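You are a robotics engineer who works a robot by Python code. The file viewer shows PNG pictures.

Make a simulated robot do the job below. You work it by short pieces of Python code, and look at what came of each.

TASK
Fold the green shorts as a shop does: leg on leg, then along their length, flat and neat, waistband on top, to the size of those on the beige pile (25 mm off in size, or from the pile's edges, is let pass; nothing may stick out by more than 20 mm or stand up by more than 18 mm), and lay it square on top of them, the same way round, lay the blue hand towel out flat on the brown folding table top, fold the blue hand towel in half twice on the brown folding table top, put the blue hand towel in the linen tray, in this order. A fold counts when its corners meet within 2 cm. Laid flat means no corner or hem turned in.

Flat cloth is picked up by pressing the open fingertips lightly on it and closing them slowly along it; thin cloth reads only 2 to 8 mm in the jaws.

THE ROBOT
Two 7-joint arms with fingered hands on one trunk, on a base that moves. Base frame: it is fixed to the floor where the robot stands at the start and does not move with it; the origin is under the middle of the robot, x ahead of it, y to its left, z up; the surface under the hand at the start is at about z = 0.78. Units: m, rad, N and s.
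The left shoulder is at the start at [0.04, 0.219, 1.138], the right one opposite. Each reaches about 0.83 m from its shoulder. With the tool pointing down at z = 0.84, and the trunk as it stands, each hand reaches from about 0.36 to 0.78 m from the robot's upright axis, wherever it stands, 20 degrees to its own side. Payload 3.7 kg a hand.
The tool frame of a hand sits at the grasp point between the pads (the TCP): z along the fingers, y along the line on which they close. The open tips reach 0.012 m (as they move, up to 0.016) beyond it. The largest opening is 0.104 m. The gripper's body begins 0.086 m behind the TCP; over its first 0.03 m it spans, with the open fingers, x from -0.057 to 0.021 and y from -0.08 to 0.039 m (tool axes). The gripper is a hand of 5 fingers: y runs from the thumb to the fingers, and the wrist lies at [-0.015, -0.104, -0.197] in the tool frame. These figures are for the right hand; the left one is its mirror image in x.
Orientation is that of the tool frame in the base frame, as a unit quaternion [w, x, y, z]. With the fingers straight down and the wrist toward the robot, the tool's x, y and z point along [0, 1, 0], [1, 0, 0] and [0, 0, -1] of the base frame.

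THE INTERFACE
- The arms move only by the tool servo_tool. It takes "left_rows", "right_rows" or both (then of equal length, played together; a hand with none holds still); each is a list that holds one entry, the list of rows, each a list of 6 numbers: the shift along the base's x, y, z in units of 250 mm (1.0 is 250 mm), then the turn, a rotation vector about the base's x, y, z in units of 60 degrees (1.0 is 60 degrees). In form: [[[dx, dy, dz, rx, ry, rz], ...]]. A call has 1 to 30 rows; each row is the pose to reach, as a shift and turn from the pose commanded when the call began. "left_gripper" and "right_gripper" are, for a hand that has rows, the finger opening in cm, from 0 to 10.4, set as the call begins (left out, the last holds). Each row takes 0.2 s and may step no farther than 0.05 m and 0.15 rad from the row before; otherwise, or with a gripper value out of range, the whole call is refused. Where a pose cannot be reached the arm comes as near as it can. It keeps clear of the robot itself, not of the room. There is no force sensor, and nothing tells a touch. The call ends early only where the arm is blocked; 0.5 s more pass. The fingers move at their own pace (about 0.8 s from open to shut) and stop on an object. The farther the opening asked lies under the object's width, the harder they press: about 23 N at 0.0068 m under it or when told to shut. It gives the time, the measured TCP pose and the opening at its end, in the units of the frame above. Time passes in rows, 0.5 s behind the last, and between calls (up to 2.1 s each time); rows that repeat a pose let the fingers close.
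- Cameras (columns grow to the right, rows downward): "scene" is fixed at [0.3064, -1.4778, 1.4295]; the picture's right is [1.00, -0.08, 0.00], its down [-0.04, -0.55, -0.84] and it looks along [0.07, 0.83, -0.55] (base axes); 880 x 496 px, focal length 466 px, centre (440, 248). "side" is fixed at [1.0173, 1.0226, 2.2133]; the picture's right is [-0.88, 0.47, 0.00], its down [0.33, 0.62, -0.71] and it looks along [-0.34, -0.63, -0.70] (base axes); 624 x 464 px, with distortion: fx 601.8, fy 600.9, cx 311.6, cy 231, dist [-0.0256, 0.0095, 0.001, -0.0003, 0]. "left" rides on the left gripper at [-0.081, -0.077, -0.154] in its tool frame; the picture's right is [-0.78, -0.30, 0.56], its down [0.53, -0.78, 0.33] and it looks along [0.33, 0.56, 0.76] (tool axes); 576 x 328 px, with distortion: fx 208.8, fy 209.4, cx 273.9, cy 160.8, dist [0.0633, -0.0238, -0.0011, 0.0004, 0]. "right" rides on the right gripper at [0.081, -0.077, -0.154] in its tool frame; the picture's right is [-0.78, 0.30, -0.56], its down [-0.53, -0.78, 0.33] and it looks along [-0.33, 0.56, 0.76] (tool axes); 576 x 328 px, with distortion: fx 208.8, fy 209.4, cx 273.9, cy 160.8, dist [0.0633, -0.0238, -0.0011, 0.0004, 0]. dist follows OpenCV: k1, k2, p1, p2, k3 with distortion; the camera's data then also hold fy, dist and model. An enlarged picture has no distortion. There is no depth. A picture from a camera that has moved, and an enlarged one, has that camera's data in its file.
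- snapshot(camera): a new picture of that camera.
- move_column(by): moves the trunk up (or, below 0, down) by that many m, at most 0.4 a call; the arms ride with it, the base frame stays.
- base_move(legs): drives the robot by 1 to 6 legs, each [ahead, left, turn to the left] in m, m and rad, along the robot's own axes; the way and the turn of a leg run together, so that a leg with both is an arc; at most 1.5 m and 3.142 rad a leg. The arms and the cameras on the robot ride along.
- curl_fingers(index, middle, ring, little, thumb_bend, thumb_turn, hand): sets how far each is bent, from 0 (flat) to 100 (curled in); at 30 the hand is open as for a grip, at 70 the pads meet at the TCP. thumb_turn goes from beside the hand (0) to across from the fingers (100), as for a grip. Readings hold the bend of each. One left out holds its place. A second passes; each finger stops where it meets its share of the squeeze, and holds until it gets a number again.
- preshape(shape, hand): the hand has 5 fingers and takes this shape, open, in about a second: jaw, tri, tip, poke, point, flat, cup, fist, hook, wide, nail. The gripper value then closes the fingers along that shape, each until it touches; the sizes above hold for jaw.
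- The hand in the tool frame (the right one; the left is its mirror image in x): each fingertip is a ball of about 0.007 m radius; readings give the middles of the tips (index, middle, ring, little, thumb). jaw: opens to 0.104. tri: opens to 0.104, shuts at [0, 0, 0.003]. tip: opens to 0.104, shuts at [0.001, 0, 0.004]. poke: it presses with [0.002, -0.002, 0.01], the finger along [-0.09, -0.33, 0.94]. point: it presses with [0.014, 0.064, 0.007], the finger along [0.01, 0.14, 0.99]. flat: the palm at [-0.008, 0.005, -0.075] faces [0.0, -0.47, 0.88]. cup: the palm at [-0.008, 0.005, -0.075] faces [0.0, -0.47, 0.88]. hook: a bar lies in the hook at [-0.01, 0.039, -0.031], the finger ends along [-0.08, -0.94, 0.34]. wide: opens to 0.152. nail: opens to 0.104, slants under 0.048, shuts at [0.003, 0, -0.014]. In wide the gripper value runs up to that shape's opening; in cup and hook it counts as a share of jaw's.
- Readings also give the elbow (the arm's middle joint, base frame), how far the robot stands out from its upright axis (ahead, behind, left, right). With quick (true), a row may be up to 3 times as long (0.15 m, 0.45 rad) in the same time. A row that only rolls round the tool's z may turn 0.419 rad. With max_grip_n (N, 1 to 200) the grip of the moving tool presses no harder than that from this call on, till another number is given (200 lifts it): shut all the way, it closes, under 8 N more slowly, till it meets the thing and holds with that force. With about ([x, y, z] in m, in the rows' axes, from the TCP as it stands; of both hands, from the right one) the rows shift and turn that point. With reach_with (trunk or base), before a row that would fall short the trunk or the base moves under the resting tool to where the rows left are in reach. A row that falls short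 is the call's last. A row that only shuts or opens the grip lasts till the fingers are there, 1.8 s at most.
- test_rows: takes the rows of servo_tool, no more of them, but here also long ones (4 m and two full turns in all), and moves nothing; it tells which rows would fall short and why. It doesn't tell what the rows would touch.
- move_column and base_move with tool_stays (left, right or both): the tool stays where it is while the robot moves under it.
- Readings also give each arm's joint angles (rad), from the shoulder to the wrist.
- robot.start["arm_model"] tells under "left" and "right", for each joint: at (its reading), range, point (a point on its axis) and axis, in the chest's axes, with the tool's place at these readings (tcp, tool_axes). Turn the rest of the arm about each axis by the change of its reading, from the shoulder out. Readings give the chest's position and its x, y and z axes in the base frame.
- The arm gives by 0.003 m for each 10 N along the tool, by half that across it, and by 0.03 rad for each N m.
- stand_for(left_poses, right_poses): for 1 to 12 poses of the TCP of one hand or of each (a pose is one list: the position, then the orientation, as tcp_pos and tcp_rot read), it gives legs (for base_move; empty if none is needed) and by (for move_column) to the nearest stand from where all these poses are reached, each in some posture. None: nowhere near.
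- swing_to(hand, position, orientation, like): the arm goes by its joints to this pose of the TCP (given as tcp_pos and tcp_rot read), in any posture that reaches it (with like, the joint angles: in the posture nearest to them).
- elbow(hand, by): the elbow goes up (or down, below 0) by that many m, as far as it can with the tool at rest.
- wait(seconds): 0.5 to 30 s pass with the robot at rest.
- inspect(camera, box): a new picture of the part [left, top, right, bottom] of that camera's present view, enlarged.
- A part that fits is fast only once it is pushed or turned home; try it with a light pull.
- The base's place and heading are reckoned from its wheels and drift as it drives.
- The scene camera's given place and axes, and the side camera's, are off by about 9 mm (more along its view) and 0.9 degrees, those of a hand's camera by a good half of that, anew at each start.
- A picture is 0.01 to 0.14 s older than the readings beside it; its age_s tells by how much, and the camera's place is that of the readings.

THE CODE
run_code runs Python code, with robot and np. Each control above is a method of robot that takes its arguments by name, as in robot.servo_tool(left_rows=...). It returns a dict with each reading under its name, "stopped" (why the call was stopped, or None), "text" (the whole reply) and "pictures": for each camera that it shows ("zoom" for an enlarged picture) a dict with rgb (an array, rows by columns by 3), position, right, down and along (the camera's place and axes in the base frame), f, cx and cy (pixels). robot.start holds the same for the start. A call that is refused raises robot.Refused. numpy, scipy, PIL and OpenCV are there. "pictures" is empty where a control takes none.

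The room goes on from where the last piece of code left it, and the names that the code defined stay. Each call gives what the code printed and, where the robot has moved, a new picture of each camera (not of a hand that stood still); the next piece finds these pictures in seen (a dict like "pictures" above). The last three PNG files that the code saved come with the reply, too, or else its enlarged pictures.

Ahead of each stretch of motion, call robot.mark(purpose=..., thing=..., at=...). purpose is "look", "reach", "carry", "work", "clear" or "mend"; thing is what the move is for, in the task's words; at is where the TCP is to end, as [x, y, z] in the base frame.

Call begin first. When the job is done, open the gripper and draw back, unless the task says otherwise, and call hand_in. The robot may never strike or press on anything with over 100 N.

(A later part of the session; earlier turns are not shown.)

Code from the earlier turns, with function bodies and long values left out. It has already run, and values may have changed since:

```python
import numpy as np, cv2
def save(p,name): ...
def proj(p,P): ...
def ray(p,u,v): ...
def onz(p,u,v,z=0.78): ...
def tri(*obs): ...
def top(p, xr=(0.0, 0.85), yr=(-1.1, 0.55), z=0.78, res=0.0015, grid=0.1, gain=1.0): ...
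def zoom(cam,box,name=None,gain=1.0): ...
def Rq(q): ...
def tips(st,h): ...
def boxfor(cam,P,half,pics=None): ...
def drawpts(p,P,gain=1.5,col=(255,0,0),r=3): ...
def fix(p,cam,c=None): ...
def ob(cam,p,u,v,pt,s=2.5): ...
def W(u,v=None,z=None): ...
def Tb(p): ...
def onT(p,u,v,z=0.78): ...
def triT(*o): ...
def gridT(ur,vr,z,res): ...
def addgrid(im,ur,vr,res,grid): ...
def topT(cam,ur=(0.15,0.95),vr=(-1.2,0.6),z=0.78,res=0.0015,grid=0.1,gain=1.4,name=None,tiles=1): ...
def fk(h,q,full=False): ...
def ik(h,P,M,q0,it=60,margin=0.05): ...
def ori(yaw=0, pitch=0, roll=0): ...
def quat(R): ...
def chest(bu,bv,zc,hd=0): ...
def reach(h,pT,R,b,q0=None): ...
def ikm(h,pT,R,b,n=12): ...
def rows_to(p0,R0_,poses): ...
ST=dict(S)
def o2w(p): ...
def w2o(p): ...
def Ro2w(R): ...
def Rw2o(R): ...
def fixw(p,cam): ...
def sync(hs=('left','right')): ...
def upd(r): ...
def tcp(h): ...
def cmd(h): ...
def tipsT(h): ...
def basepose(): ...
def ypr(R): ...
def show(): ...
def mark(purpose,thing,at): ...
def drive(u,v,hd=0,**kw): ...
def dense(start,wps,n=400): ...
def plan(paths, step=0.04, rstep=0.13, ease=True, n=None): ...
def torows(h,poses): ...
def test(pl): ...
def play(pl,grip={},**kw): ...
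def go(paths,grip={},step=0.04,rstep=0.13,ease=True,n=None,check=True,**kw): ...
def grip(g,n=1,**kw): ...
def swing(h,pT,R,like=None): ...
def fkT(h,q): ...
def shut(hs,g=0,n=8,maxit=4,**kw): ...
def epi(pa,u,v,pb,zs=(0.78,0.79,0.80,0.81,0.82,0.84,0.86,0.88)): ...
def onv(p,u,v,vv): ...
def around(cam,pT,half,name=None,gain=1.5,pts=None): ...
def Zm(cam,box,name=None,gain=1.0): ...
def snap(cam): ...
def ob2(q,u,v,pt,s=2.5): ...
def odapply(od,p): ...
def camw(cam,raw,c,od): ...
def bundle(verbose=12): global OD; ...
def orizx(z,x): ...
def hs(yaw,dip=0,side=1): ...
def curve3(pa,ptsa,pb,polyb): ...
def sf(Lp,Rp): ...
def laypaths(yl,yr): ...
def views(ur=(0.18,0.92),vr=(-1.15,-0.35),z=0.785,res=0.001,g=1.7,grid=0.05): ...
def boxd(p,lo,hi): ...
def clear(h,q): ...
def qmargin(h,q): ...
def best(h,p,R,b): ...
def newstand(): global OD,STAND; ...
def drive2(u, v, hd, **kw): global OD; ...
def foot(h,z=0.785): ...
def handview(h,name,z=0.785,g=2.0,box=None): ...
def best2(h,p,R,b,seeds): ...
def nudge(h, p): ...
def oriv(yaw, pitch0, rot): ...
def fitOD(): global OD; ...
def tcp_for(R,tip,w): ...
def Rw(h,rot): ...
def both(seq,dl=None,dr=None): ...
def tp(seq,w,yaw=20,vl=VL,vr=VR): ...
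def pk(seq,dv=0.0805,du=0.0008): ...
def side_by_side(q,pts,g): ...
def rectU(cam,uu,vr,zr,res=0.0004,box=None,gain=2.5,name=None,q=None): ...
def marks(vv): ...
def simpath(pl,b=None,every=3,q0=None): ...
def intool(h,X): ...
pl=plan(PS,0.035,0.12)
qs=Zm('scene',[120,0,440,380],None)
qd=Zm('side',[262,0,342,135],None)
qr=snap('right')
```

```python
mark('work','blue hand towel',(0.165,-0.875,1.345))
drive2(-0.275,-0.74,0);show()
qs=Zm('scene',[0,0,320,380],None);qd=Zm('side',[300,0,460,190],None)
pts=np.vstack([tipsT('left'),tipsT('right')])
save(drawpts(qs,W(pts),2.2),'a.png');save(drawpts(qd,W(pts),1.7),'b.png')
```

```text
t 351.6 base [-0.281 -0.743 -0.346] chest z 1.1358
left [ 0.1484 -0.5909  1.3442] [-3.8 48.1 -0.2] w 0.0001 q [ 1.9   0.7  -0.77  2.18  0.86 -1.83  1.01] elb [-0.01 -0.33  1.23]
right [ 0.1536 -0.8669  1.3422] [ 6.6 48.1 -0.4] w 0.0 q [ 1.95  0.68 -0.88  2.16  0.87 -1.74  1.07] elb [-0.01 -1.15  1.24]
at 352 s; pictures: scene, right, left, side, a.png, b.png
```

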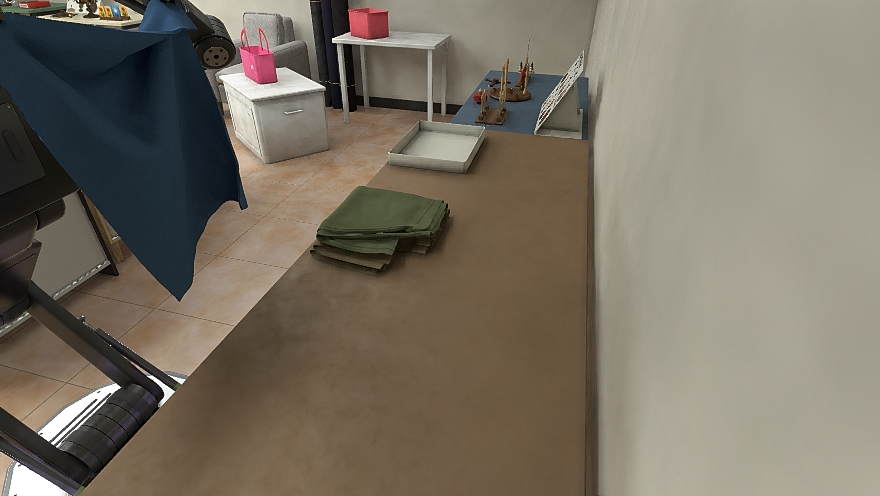

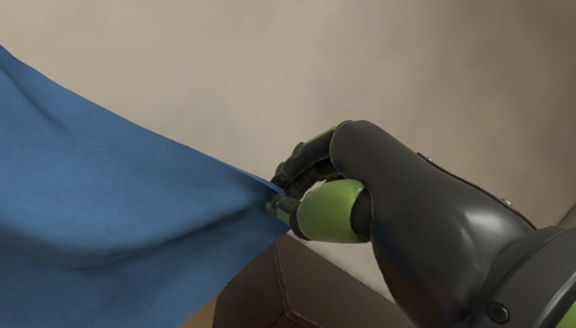

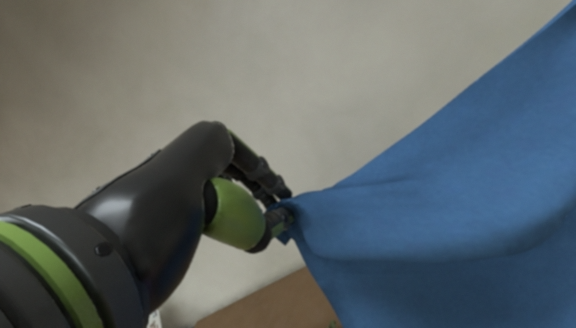

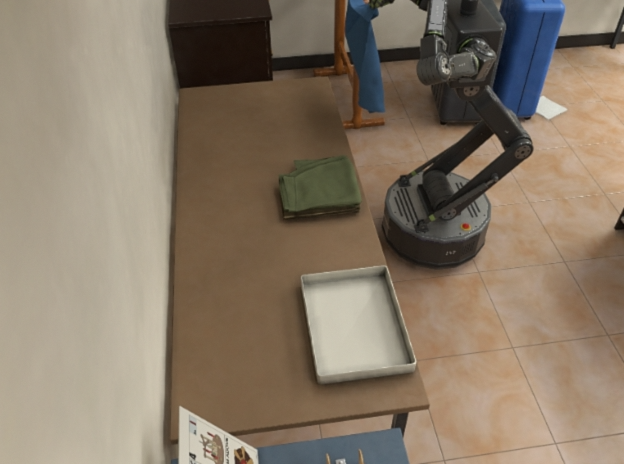

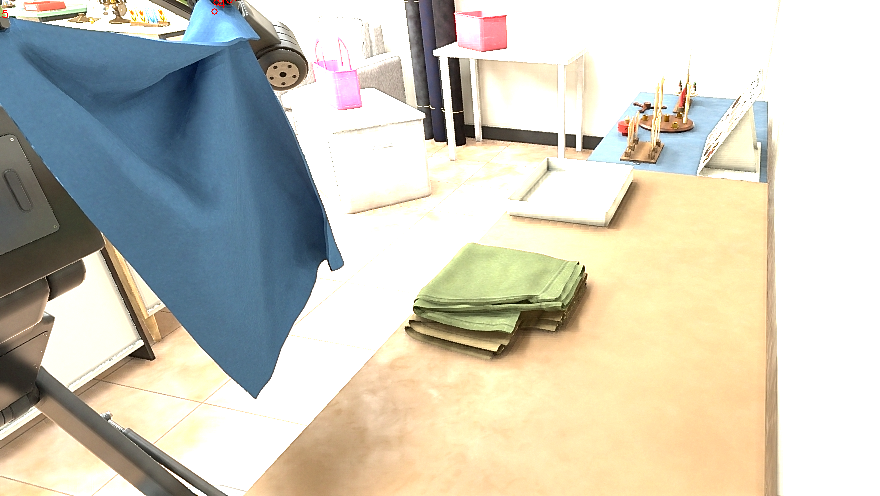

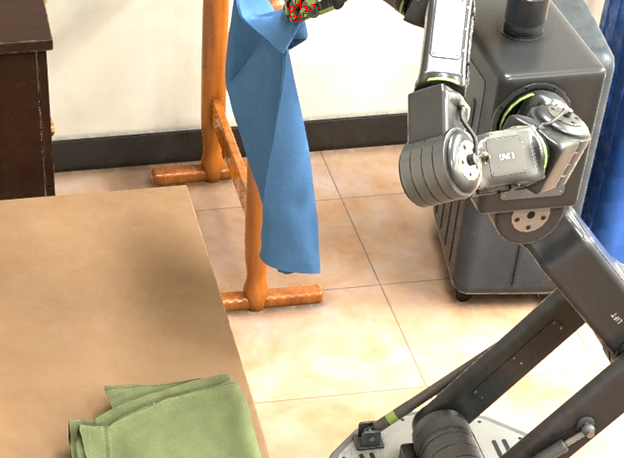

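```python
def tw(seq,vc=-0.74,dv=0.146):
    out={'left':[],'right':[]}
    for (u,z,p,du,dz) in seq:
        out['left'].append((np.array([u-du/2,vc+dv,z-dz/2]),ori(-2,p)))
        out['right'].append((np.array([u+du/2,vc-dv,z+dz/2]),ori(2,p)))
    return out
PD=tw([(0.138,1.27,35,0.003,0.04),(0.143,1.15,20,0.003,0.045),(0.21,1.04,15,0.008,0.043),(0.285,0.94,12,0.022,0.034),(0.32,0.888,10,0.032,0.02)])
pl=plan(PD,0.034,0.1);b=(*basepose()[:2],1.136,basepose()[2]);simpath(pl,b,4)
print([round(np.linalg.norm(l[0]-r[0]),3) for l,r in zip(pl['left'],pl['right'])])
mark('work','blue hand towel',(0.72,-0.886,0.795))
play(pl);show()
qs=Zm('scene',[0,180,400,496],'a.png',2.2);qd=Zm('side',[270,40,430,190],'b.png',1.7)
```

```text
left 0 [ 1.87  0.7  -0.77  2.21  0.87 -1.85  1.03] 0.0 elb [-0.   -0.33  1.22]
left 4 [ 1.68  0.73 -0.83  2.35  0.99 -1.95  1.2 ] 0.0 elb [ 0.   -0.32  1.18]
left 8 [ 1.4   0.8  -0.97  2.37  0.85 -1.8   1.22] 0.0 elb [-0.01 -0.31  1.11]
left 12 [ 1.2   0.78 -1.12  2.11  0.62 -1.5   1.13] 0.0 elb [-0.02 -0.31  1.06]
left 16 [ 1.11  0.69 -1.2   1.8   0.54 -1.26  1.05] 0.0 elb [-0.01 -0.34  1.03]
left 17 [ 1.1   0.68 -1.2   1.76  0.53 -1.23  1.04] 0.0 elb [-0.01 -0.34  1.03]
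left maxerr 0.0001 min elbow z 1.025 min clear 0.114 end [ 1.1   0.68 -1.2   1.76  0.53 -1.23  1.04]
right 0 [ 1.95  0.69 -0.87  2.16  0.91 -1.76  1.08] 0.0002 elb [-0.01 -1.15  1.24]
right 4 [ 1.86  0.72 -0.9   2.21  1.08 -1.9   1.17] 0.0 elb [-0.01 -1.16  1.22]
right 8 [ 1.59  0.78 -1.02  2.27  0.99 -1.78  1.22] 0.0 elb [-0.01 -1.17  1.15]
right 12 [ 1.37  0.75 -1.18  2.03  0.74 -1.49  1.12] 0.0001 elb [-0.   -1.17  1.1 ]
right 16 [ 1.24  0.64 -1.27  1.67  0.63 -1.21  1.03] 0.0001 elb [ 0.01 -1.14  1.06]
right 17 [ 1.23  0.62 -1.28  1.61  0.63 -1.17  1.01] 0.0 elb [ 0.01 -1.13  1.05]
right maxerr 0.0002 min elbow z 1.053 min clear 0.137 end [ 1.23  0.62 -1.28  1.61  0.63 -1.17  1.01]
[np.float64(0.28), np.float64(0.287), np.float64(0.293), np.float64(0.295), np.float64(0.296), np.float64(0.296), np.float64(0.295), np.float64(0.295), np.float64(0.295), np.float64(0.295), np.float64(0.295), np.float64(0.295), np.float64(0.295), np.float64(0.295), np.float64(0.295), np.float64(0.295), np.float64(0.294), np.float64(0.294)]
t 356.3 base [-0.281 -0.743 -0.346] chest z 1.138
left [ 0.3023 -0.5969  0.8776] [-2.  10.3  0.4] w 0.0001 q [ 1.27  0.71 -1.44  1.77  0.58 -1.16  1.18] elb [ 0.01 -0.33  1.07]
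right [ 0.3379 -0.8861  0.8989] [ 2.2 10.2  0.1] w 0.0 q [ 1.34  0.64 -1.44  1.62  0.67 -1.12  1.1 ] elb [ 0.01 -1.14  1.08]
at 357 s; pictures: scene, right, left, side, a.png, b.png
```

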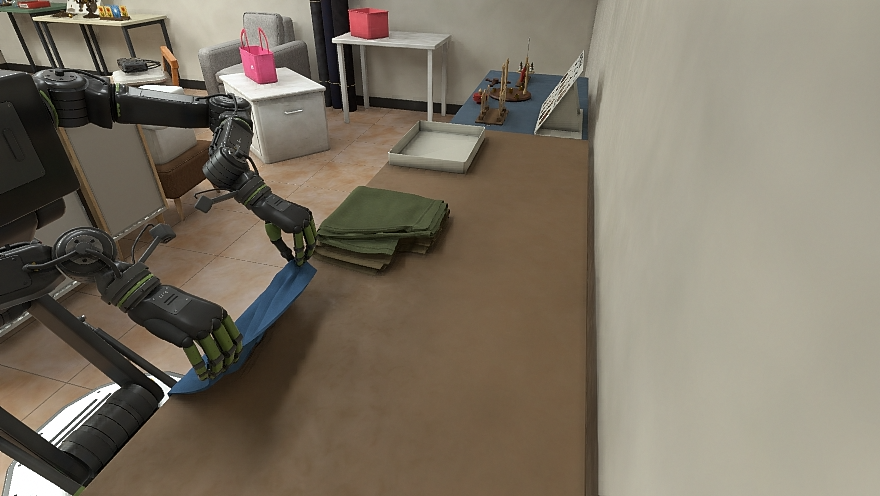

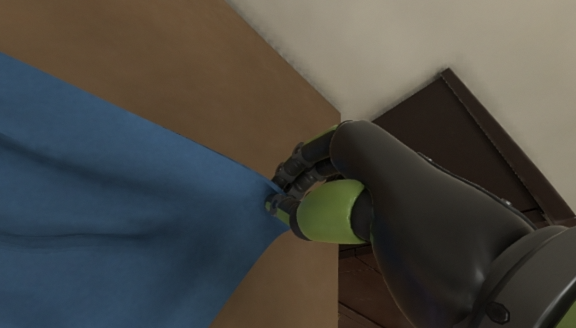

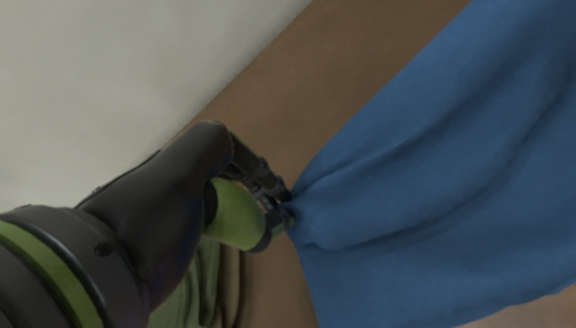

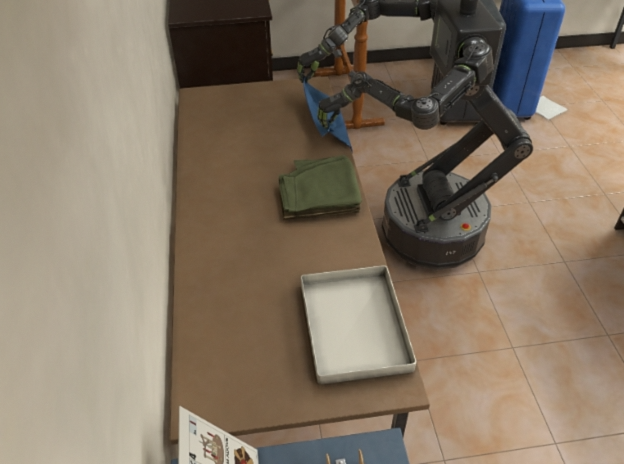

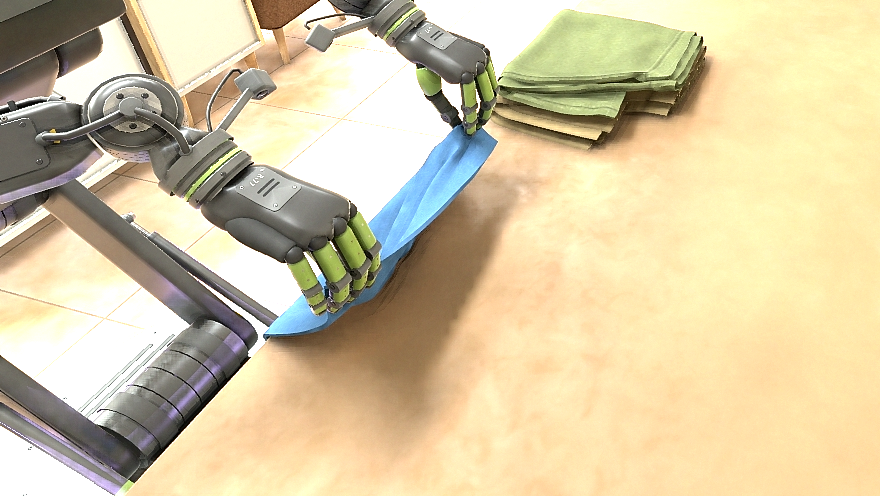

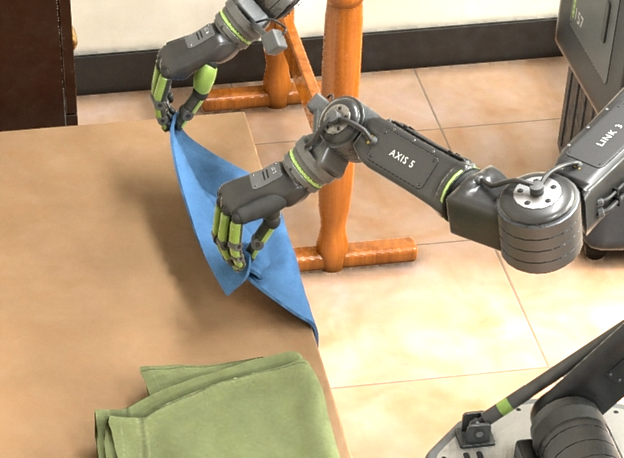

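```python
drive2(0.045,-0.74,0);show()
qs=Zm('scene',[100,170,560,496],None);qd=Zm('side',[190,30,370,170],None)
pts=np.vstack([tipsT('left'),tipsT('right')])
save(drawpts(qs,W(pts),2.0),'a.png');save(drawpts(qd,W(pts),1.7),'b.png')
```

```text
t 361.4 base [ 0.048 -0.744 -1.033] chest z 1.1375
left [ 0.6344 -0.596   0.8793] [-2.2 10.1  0.3] w 0.0001 q [ 1.27  0.72 -1.44  1.78  0.59 -1.17  1.18] elb [ 0.33 -0.33  1.07]
right [ 0.6663 -0.8878  0.9011] [ 1.8 10.1 -0. ] w 0.0 q [ 1.34  0.64 -1.44  1.62  0.67 -1.12  1.1 ] elb [ 0.35 -1.13  1.08]
at 362 s; pictures: scene, right, left, side, a.png, b.png
```

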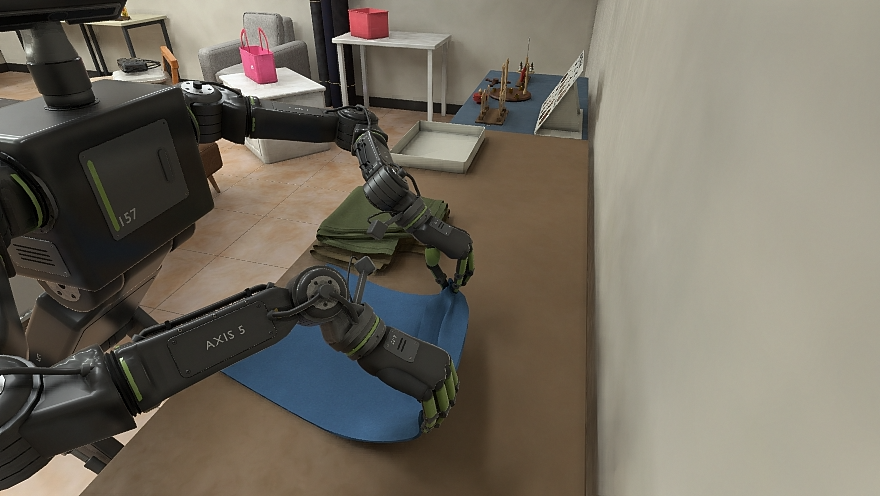

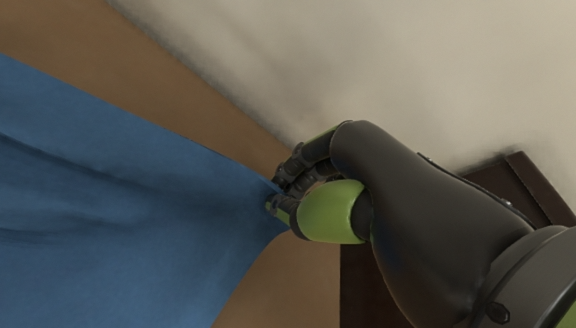

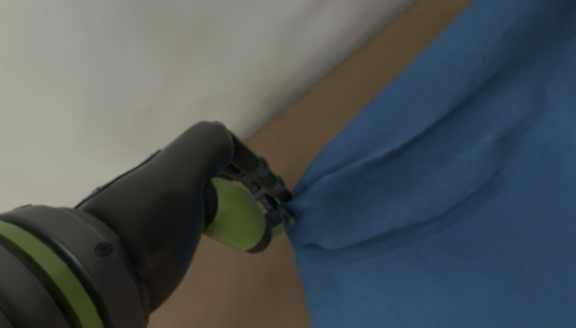

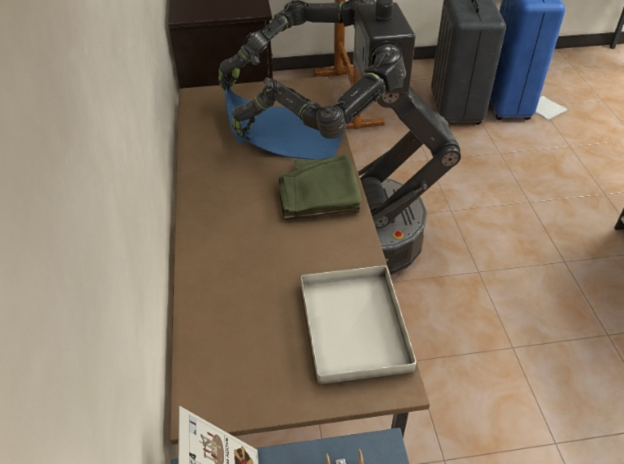

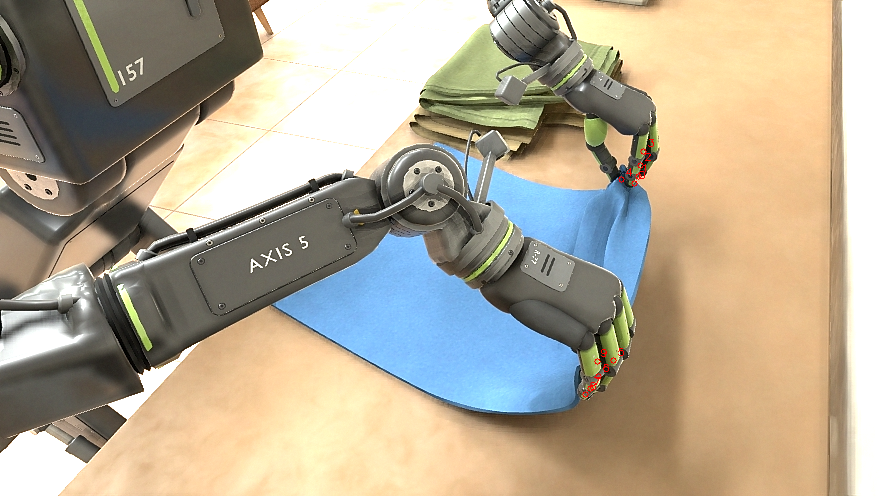

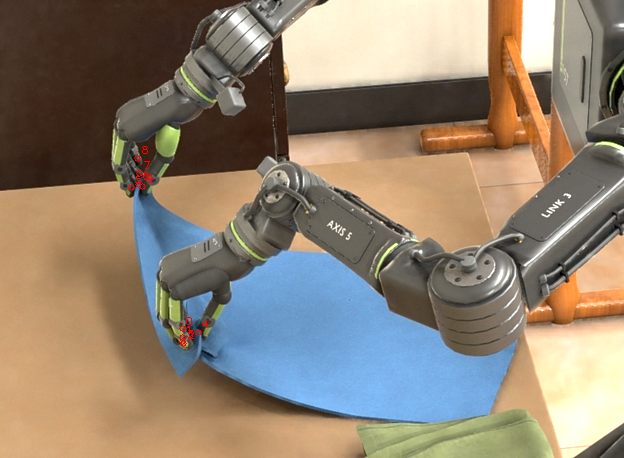

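```python
print('D',onT(qd,490,415,0.783).round(3),onT(qs,435,145,0.783).round(3),'near edge',onT(qd,517,343,0.783).round(3))
print('right edge',[onT(qs,x,y,0.782).round(3).tolist() for x,y in[(273,307),(350,352),(430,395)]])
print('left edge',[onT(qd,x,y,0.782).round(3).tolist() for x,y in[(440,421),(360,420),(300,407)]])
print('C tip',triT((qs,651,205),(qd,179,376)))
zs=Zm('scene',[400,245,500,310]);zd=Zm('side',[212,55,262,150])
save(drawpts(zs,W(pts),2.4),'a.png');save(drawpts(zd,W(pts),2.0),'b.png')
zs2=Zm('scene',[390,370,480,450]);save(drawpts(zs2,W(pts),2.4),'c.png')
print(proj(zs,W(pts[:5])).round(0).tolist(),proj(zd,W(pts)).round(0).tolist(),proj(zs2,W(pts[5:])).round(0).tolist())
```

```text
D [ 0.284 -0.502  0.783] [ 0.292 -0.48   0.783] near edge [ 0.227 -0.639  0.783]
right edge [[0.258, -0.827, 0.782], [0.379, -0.859, 0.782], [0.488, -0.884, 0.782]]
left edge [[0.344, -0.501, 0.782], [0.438, -0.518, 0.782], [0.505, -0.554, 0.782]]
C tip (array([ 0.6488, -0.5778,  0.8252]), [0.0045, 0.0045])
[[498.0, 344.0], [517.0, 308.0], [529.0, 254.0], [545.0, 184.0], [432.0, 326.0]] [[326.0, 363.0], [326.0, 376.0], [328.0, 384.0], [327.0, 382.0], [349.0, 368.0], [251.0, 155.0], [262.0, 150.0], [263.0, 134.0], [260.0, 111.0], [268.0, 153.0]] [[496.0, 225.0], [433.0, 290.0], [400.0, 342.0], [382.0, 365.0], [427.0, 229.0]]
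at 362 s; pictures: a.png, b.png, c.png
```

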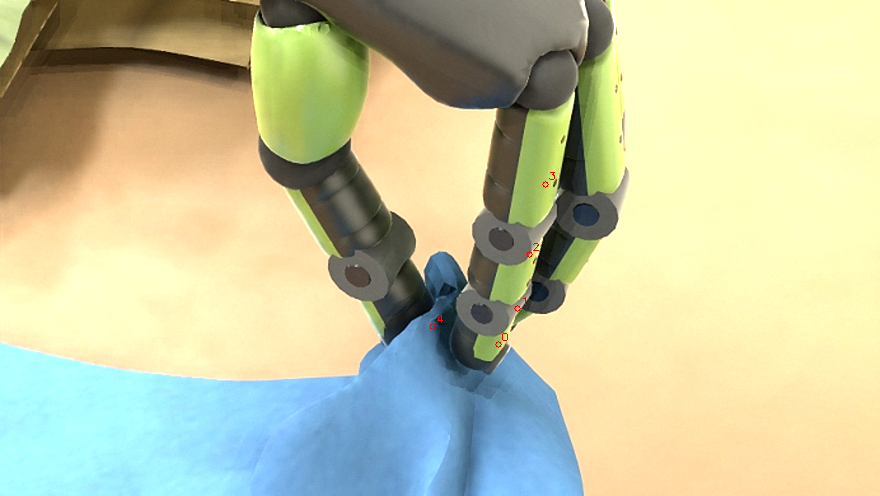

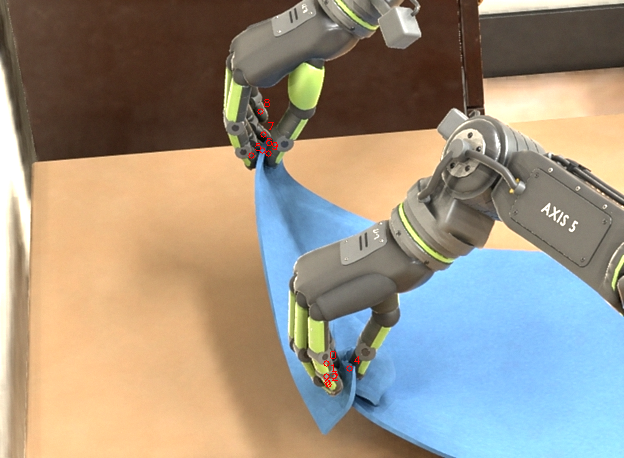

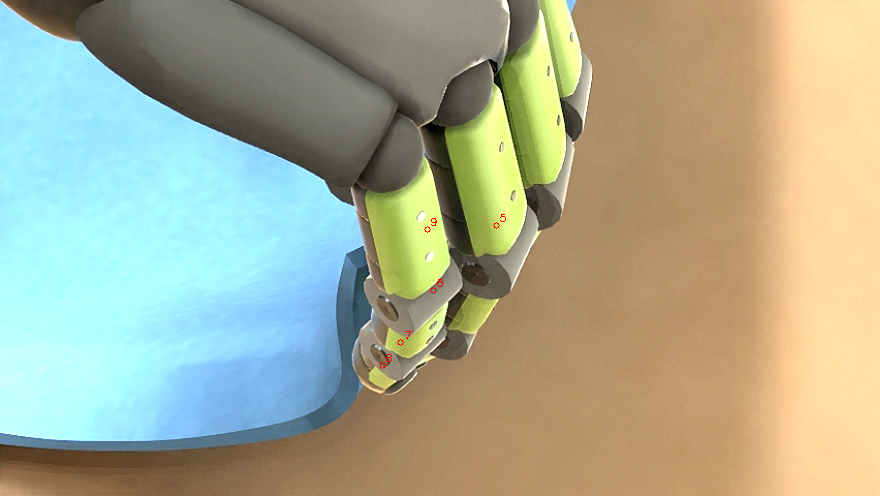

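```python
zd=Zm('side',[226,112,266,152],'a.png',2.2)
zl=Zm('left',[240,150,380,290],'b.png',2.6)
zs=Zm('scene',[200,230,400,400],'c.png',2.2)
```

```text
at 362 s; pictures: a.png, b.png, c.png
```

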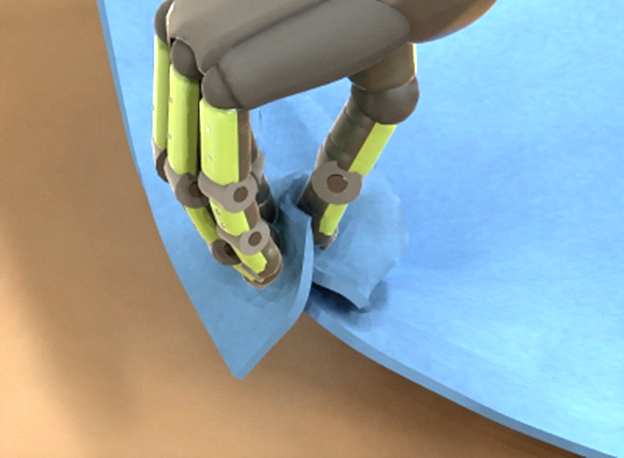

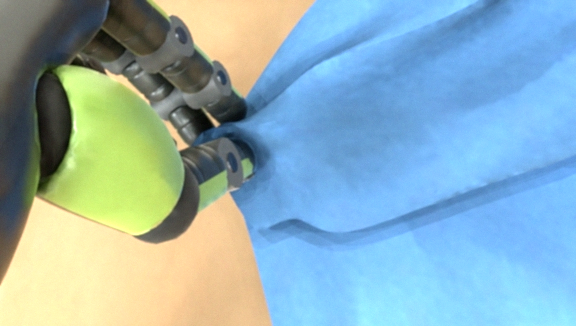

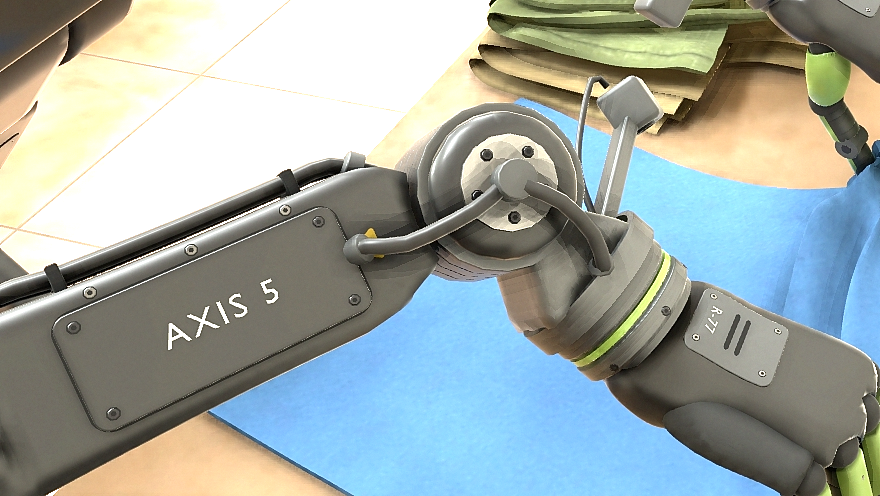

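```python
zs=Zm('scene',[400,245,500,310]);zd=Zm('side',[212,55,262,150]);zs2=Zm('scene',[390,370,480,450])
tl=tips(ST,'left');tr=tips(ST,'right')
ob2(zs,477,344,tl[0],4);ob2(zd,333,384,tl[3],2.5);ob2(zd,254,160,tr[0],2.5);ob2(zs2,378,367,tr[3],5)
fitOD();print(tcp('left'),tcp('right'),cmd('left')[0],cmd('right')[0])
mark('mend','blue hand towel',(0.69,-0.60,0.80))
go({'left':[((0.655,-0.603,0.83),ori(-6,2)),((0.668,-0.606,0.803),ori(-8,-6))],'right':[((0.69,-0.892,0.862),ori(-3,8)),((0.708,-0.895,0.84),ori(-8,6))]},step=0.022,check=False)
L,RL=cmd('left')
pl={'left':[(L+np.array([du,-0.12*du,dz]),ori(-8,-9)) for du,dz in[(0.008,-0.001),(0.018,-0.002),(0.024,-0.002),(0.026,-0.002),(0.026,-0.002)]]}
play(pl,{'left':5.0});show();print(tipsT('left').round(3))
zd=Zm('side',[205,100,285,165],'a.png',2.0)
zl=handview('left','b.png',0.785,2.4,[190,110,420,300])
zs=Zm('scene',[400,250,540,380],'c.png',2.2)
```

```text
res [ 0.6 -0.3  0.1 -1.1 -0.6 -2.2 -0.5 -0.4] OD [-0.0038  0.02    0.0324] base [ 0.0445 -0.7501 -0.4613]
[ 0.62985181 -0.5967445   0.8793    ] [ 0.66464889 -0.88817184  0.9011    ] [ 0.62985181 -0.5967445   0.8793    ] [ 0.66464889 -0.88817184  0.9011    ]
t 365.3 base [ 0.045 -0.75  -0.461] chest z 1.138
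left [ 0.6962 -0.6103  0.801 ] [-7.8 -9.1  0.1] w 0.0524 q [ 1.28  0.37 -1.43  1.    1.06 -1.03  0.57] elb [ 0.38 -0.43  1.05]
right [ 0.7082 -0.895   0.8388] [-8.   6.2 -0.1] w 0.0 q [ 1.27  0.46 -1.44  1.28  0.64 -1.1   1.15] elb [ 0.37 -1.09  1.06]
[[ 0.727 -0.621  0.792]
 [ 0.73  -0.603  0.793]
 [ 0.732 -0.588  0.796]
 [ 0.738 -0.573  0.808]
 [ 0.663 -0.605  0.803]]
at 365 s; pictures: scene, right, left, side, a.png, b.png, c.png
```

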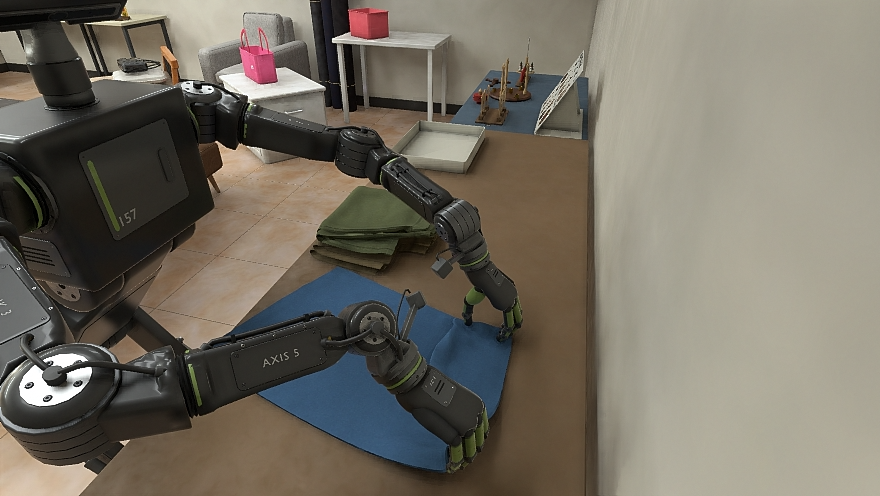

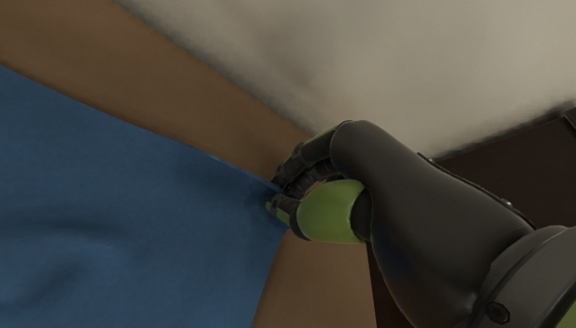

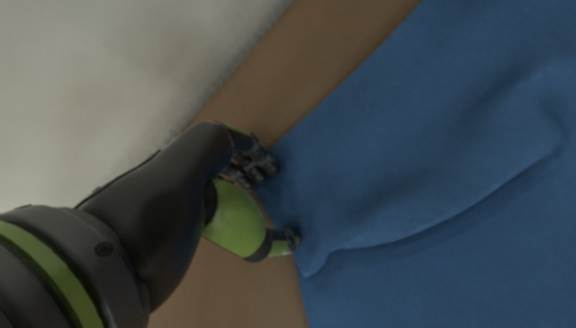

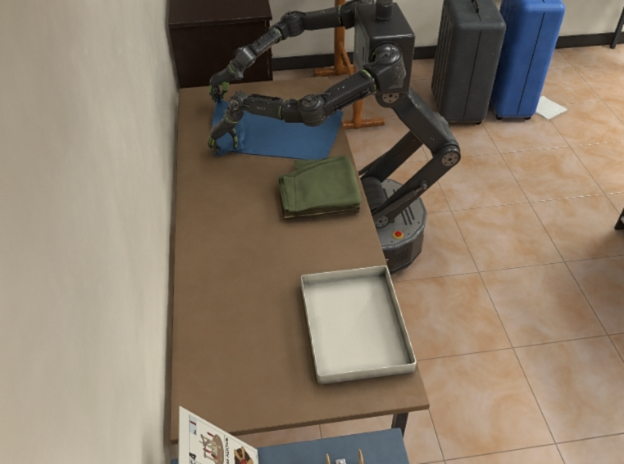

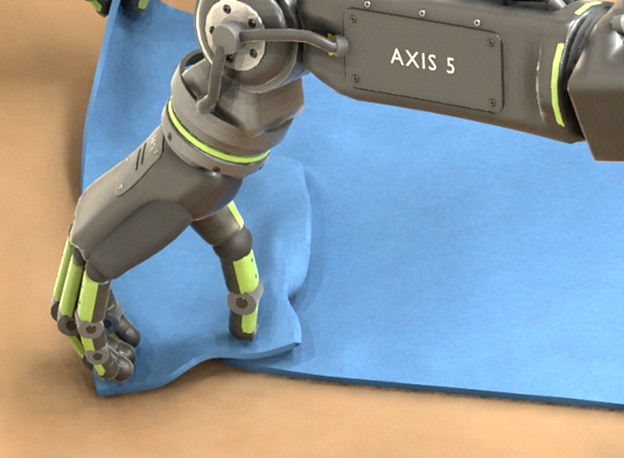

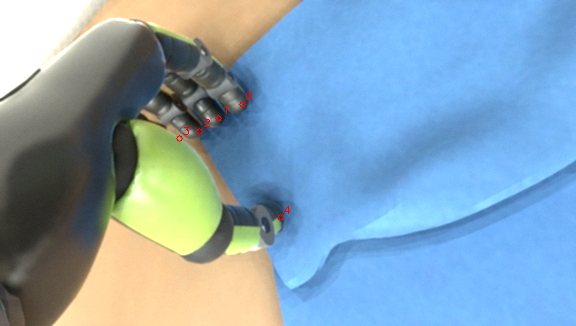

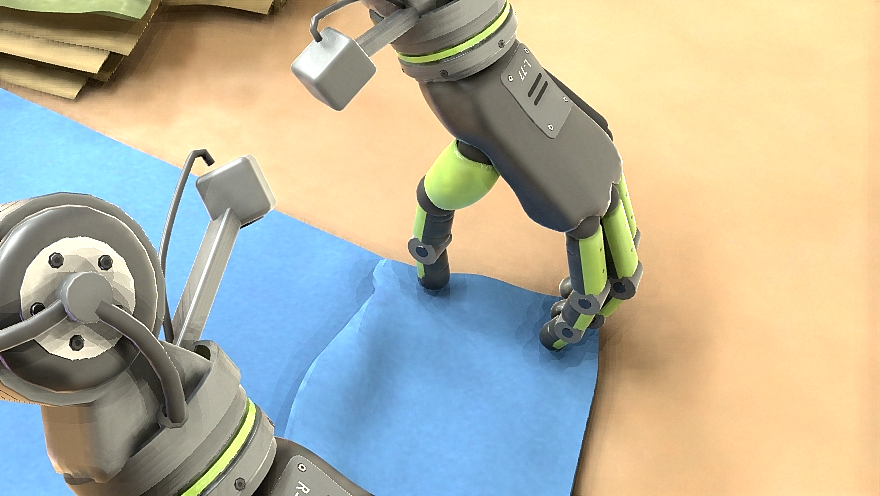

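```python
views((0.15,0.90),(-1.05,-0.42),0.783,0.0009)
```

```text
at 365 s; pictures: a.png, b.png
```

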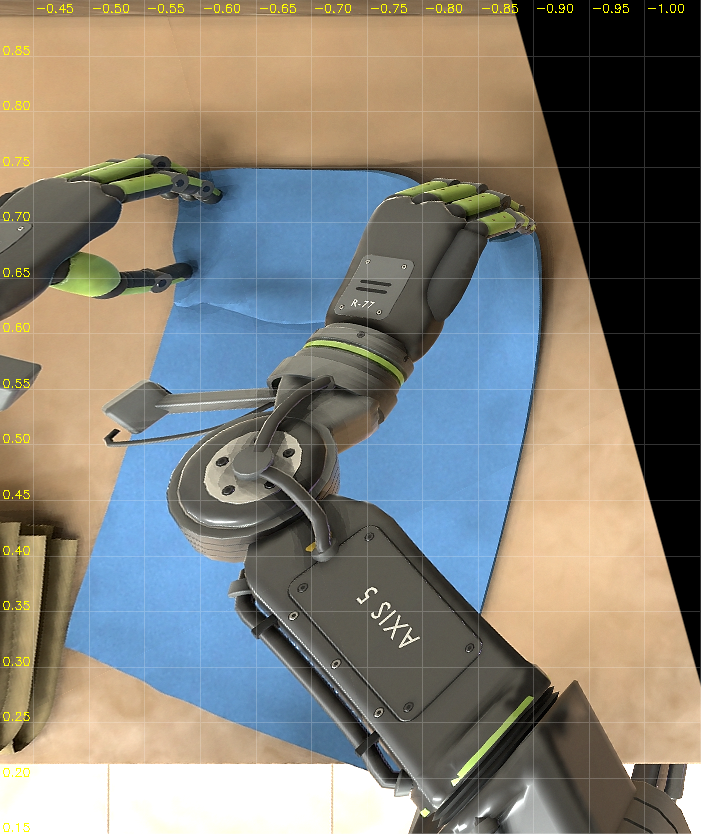

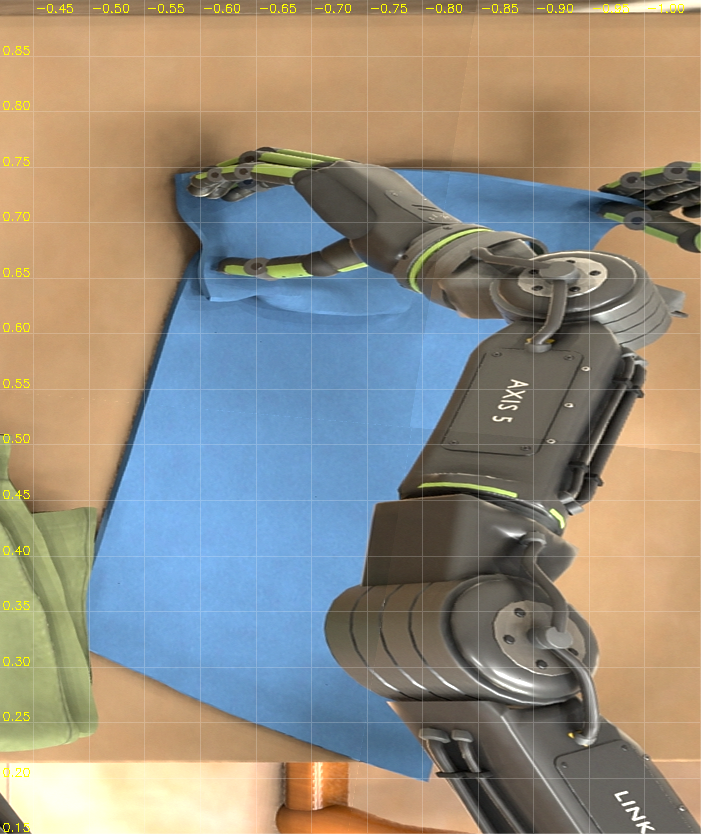

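```python
mark('work','blue hand towel',(0.785,-0.645,0.785))
upd(robot.curl_fingers(hand='left',thumb_turn=35,thumb_bend=12))
print(ST['left_bend'],np.round(ST['left_fingertips'],3).tolist());print(tipsT('left').round(3))
tt=np.array(ST['left_fingertips'])[:2].mean(0)
def tcp_tip(R,tip,tt): return np.array(tip,float)-Tb(R.apply(tt))
seqL=[((0.75,-0.62,0.7895),ori(-10,0)),((0.785,-0.636,0.7895),ori(-13,12)),((0.818,-0.65,0.7895),ori(-15,24))]
PF={'left':[(tcp_tip(R,t,tt),R) for t,R in seqL],
    'right':[((0.722,-0.908,0.825),ori(-10,5)),((0.74,-0.925,0.81),ori(-13,4)),((0.752,-0.937,0.80),ori(-14,3))]}
pl=plan(PF,0.018,0.08);b=(*basepose()[:2],1.138,basepose()[2]);simpath(pl,b,0);print(PF['left'][-1][0])
zd=Zm('side',[205,100,285,165],'a.png',2.0)
```

```text
[53.0, 51.0, 53.0, 53.0, 9.0, 74.0] [[-0.005, 0.028, 0.004], [0.01, 0.032, 0.003], [0.027, 0.029, -0.0], [0.044, 0.031, -0.012], [-0.044, -0.074, -0.012]]
[[ 0.723 -0.619  0.793]
 [ 0.729 -0.604  0.793]
 [ 0.729 -0.587  0.796]
 [ 0.735 -0.572  0.808]
 [ 0.62  -0.644  0.824]]
left maxerr 0.0003 min elbow z 1.004 min clear 0.198 end [ 1.11  0.25 -1.37  0.72  0.53 -0.31  0.77]
right maxerr 0.0001 min elbow z 1.046 min clear 0.214 end [ 1.25  0.3  -1.42  0.81  0.74 -0.93  0.98]
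[ 0.78912979 -0.64490421  0.78010923]
at 367 s; pictures: scene, left, side, a.png
```

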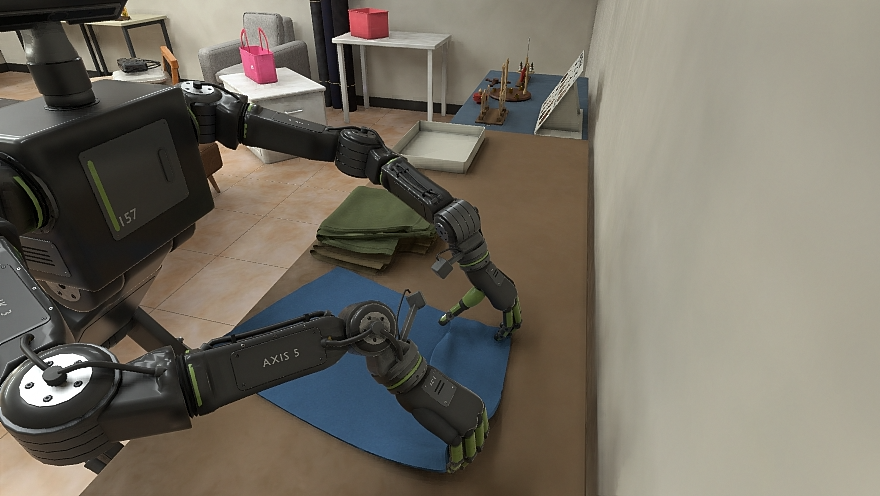

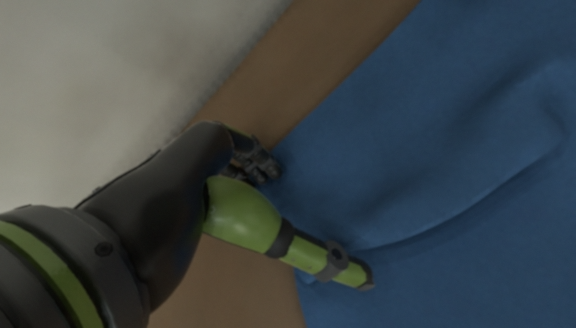

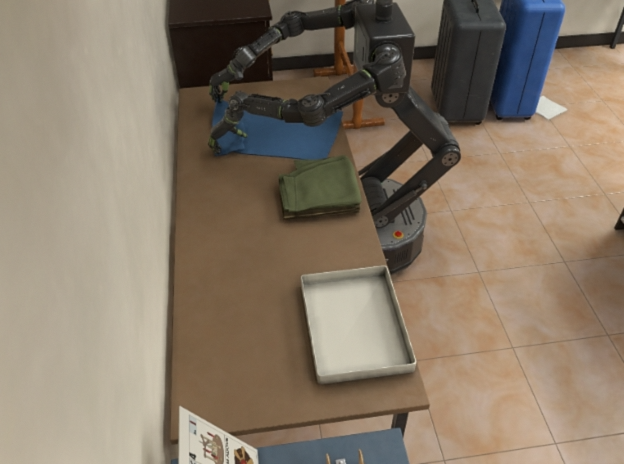

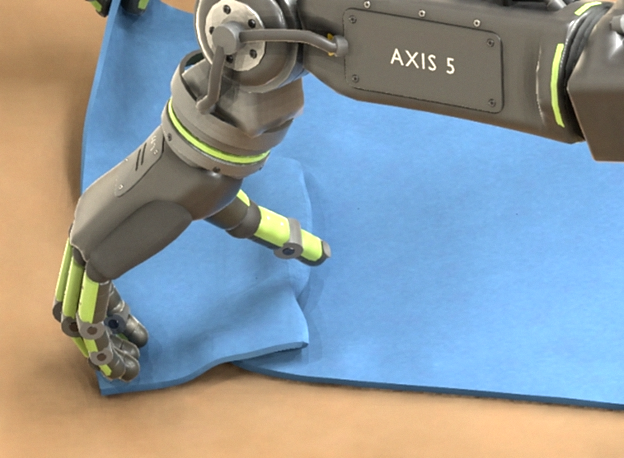

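```python
upd(robot.wait(seconds=0.5));print(ST['left_bend'],np.round(ST['left_fingertips'],3).tolist())
th=np.array(ST['left_fingertips'])[4]
print([round((p+Tb(R.apply(th)))[2],3) for p,R in pl['left']])
```

```text
[53.0, 51.0, 53.0, 53.0, 12.0, 59.0] [[-0.005, 0.028, 0.004], [0.01, 0.032, 0.003], [0.027, 0.029, -0.0], [0.044, 0.031, -0.012], [-0.058, -0.072, -0.019]]
[np.float64(0.826), np.float64(0.818), np.float64(0.81), np.float64(0.802), np.float64(0.794), np.float64(0.786), np.float64(0.778), np.float64(0.772), np.float64(0.768)]
at 367 s; pictures: scene, left, side
```

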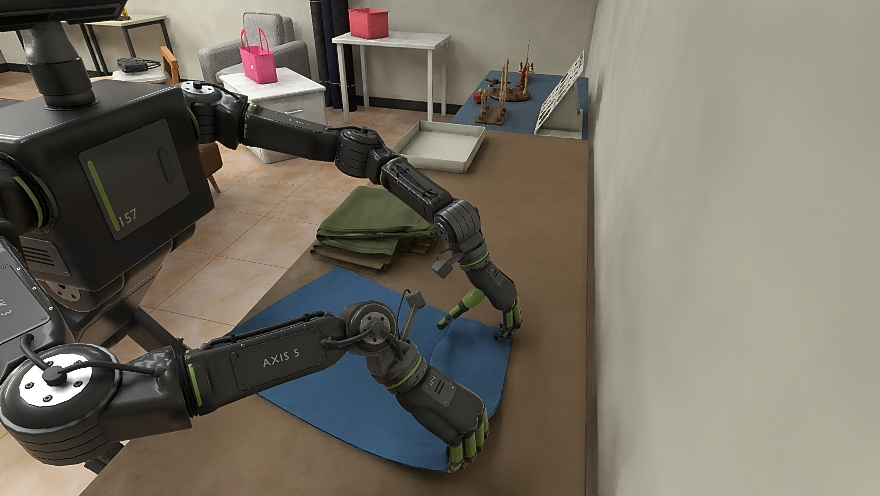

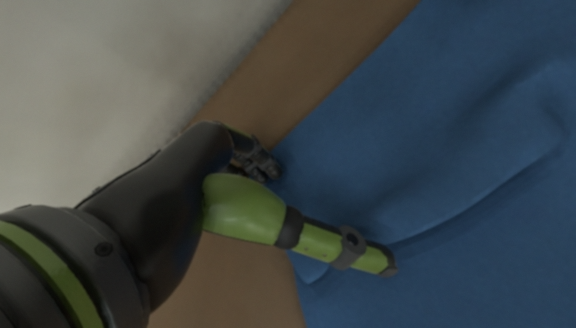

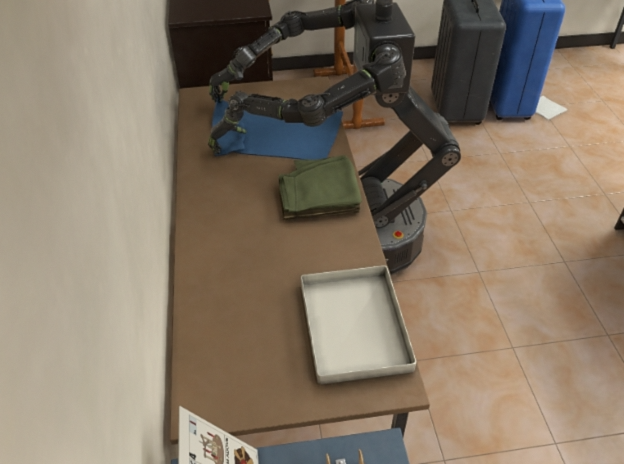

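```python
upd(robot.curl_fingers(hand='left',thumb_turn=5,thumb_bend=35));print(ST['left_bend'],np.round(ST['left_fingertips'],3).tolist())
th=np.array(ST['left_fingertips'])[4]
hz=[round((p+Tb(R.apply(th)))[2],3) for p,R in pl['left']];print(hz)
if min(hz[:6])>0.80:
    play(pl);show();print(tipsT('left').round(3),ST['left_bend'])
    views((0.15,0.90),(-1.05,-0.42),0.783,0.0009)
```

```text
[53.0, 51.0, 53.0, 53.0, 34.0, 27.0] [[-0.005, 0.028, 0.004], [0.01, 0.032, 0.003], [0.027, 0.029, -0.0], [0.044, 0.031, -0.012], [-0.095, -0.039, -0.044]]
[np.float64(0.847), np.float64(0.841), np.float64(0.835), np.float64(0.83), np.float64(0.824), np.float64(0.818), np.float64(0.812), np.float64(0.807), np.float64(0.804)]
t 371.1 base [ 0.045 -0.75  -0.461] chest z 1.1376
left [ 0.7905 -0.6454  0.781 ] [-15.1  24.   -0.2] w 0.1213 q [ 1.12  0.26 -1.38  0.76  0.51 -0.32  0.79] elb [ 0.37 -0.47  1.  ]
right [ 0.7544 -0.9366  0.7982] [-13.7   3.3  -0.1] w 0.0 q [ 1.26  0.33 -1.44  0.86  0.74 -0.94  1.01] elb [ 0.38 -1.05  1.05]
[[ 0.815 -0.659  0.789]
 [ 0.823 -0.643  0.792]
 [ 0.824 -0.626  0.793]
 [ 0.823 -0.61   0.804]
 [ 0.712 -0.733  0.835]] [54.0, 51.0, 54.0, 53.0, 34.0, 7.0]
at 371 s; pictures: scene, right, left, side, a.png, b.png
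```

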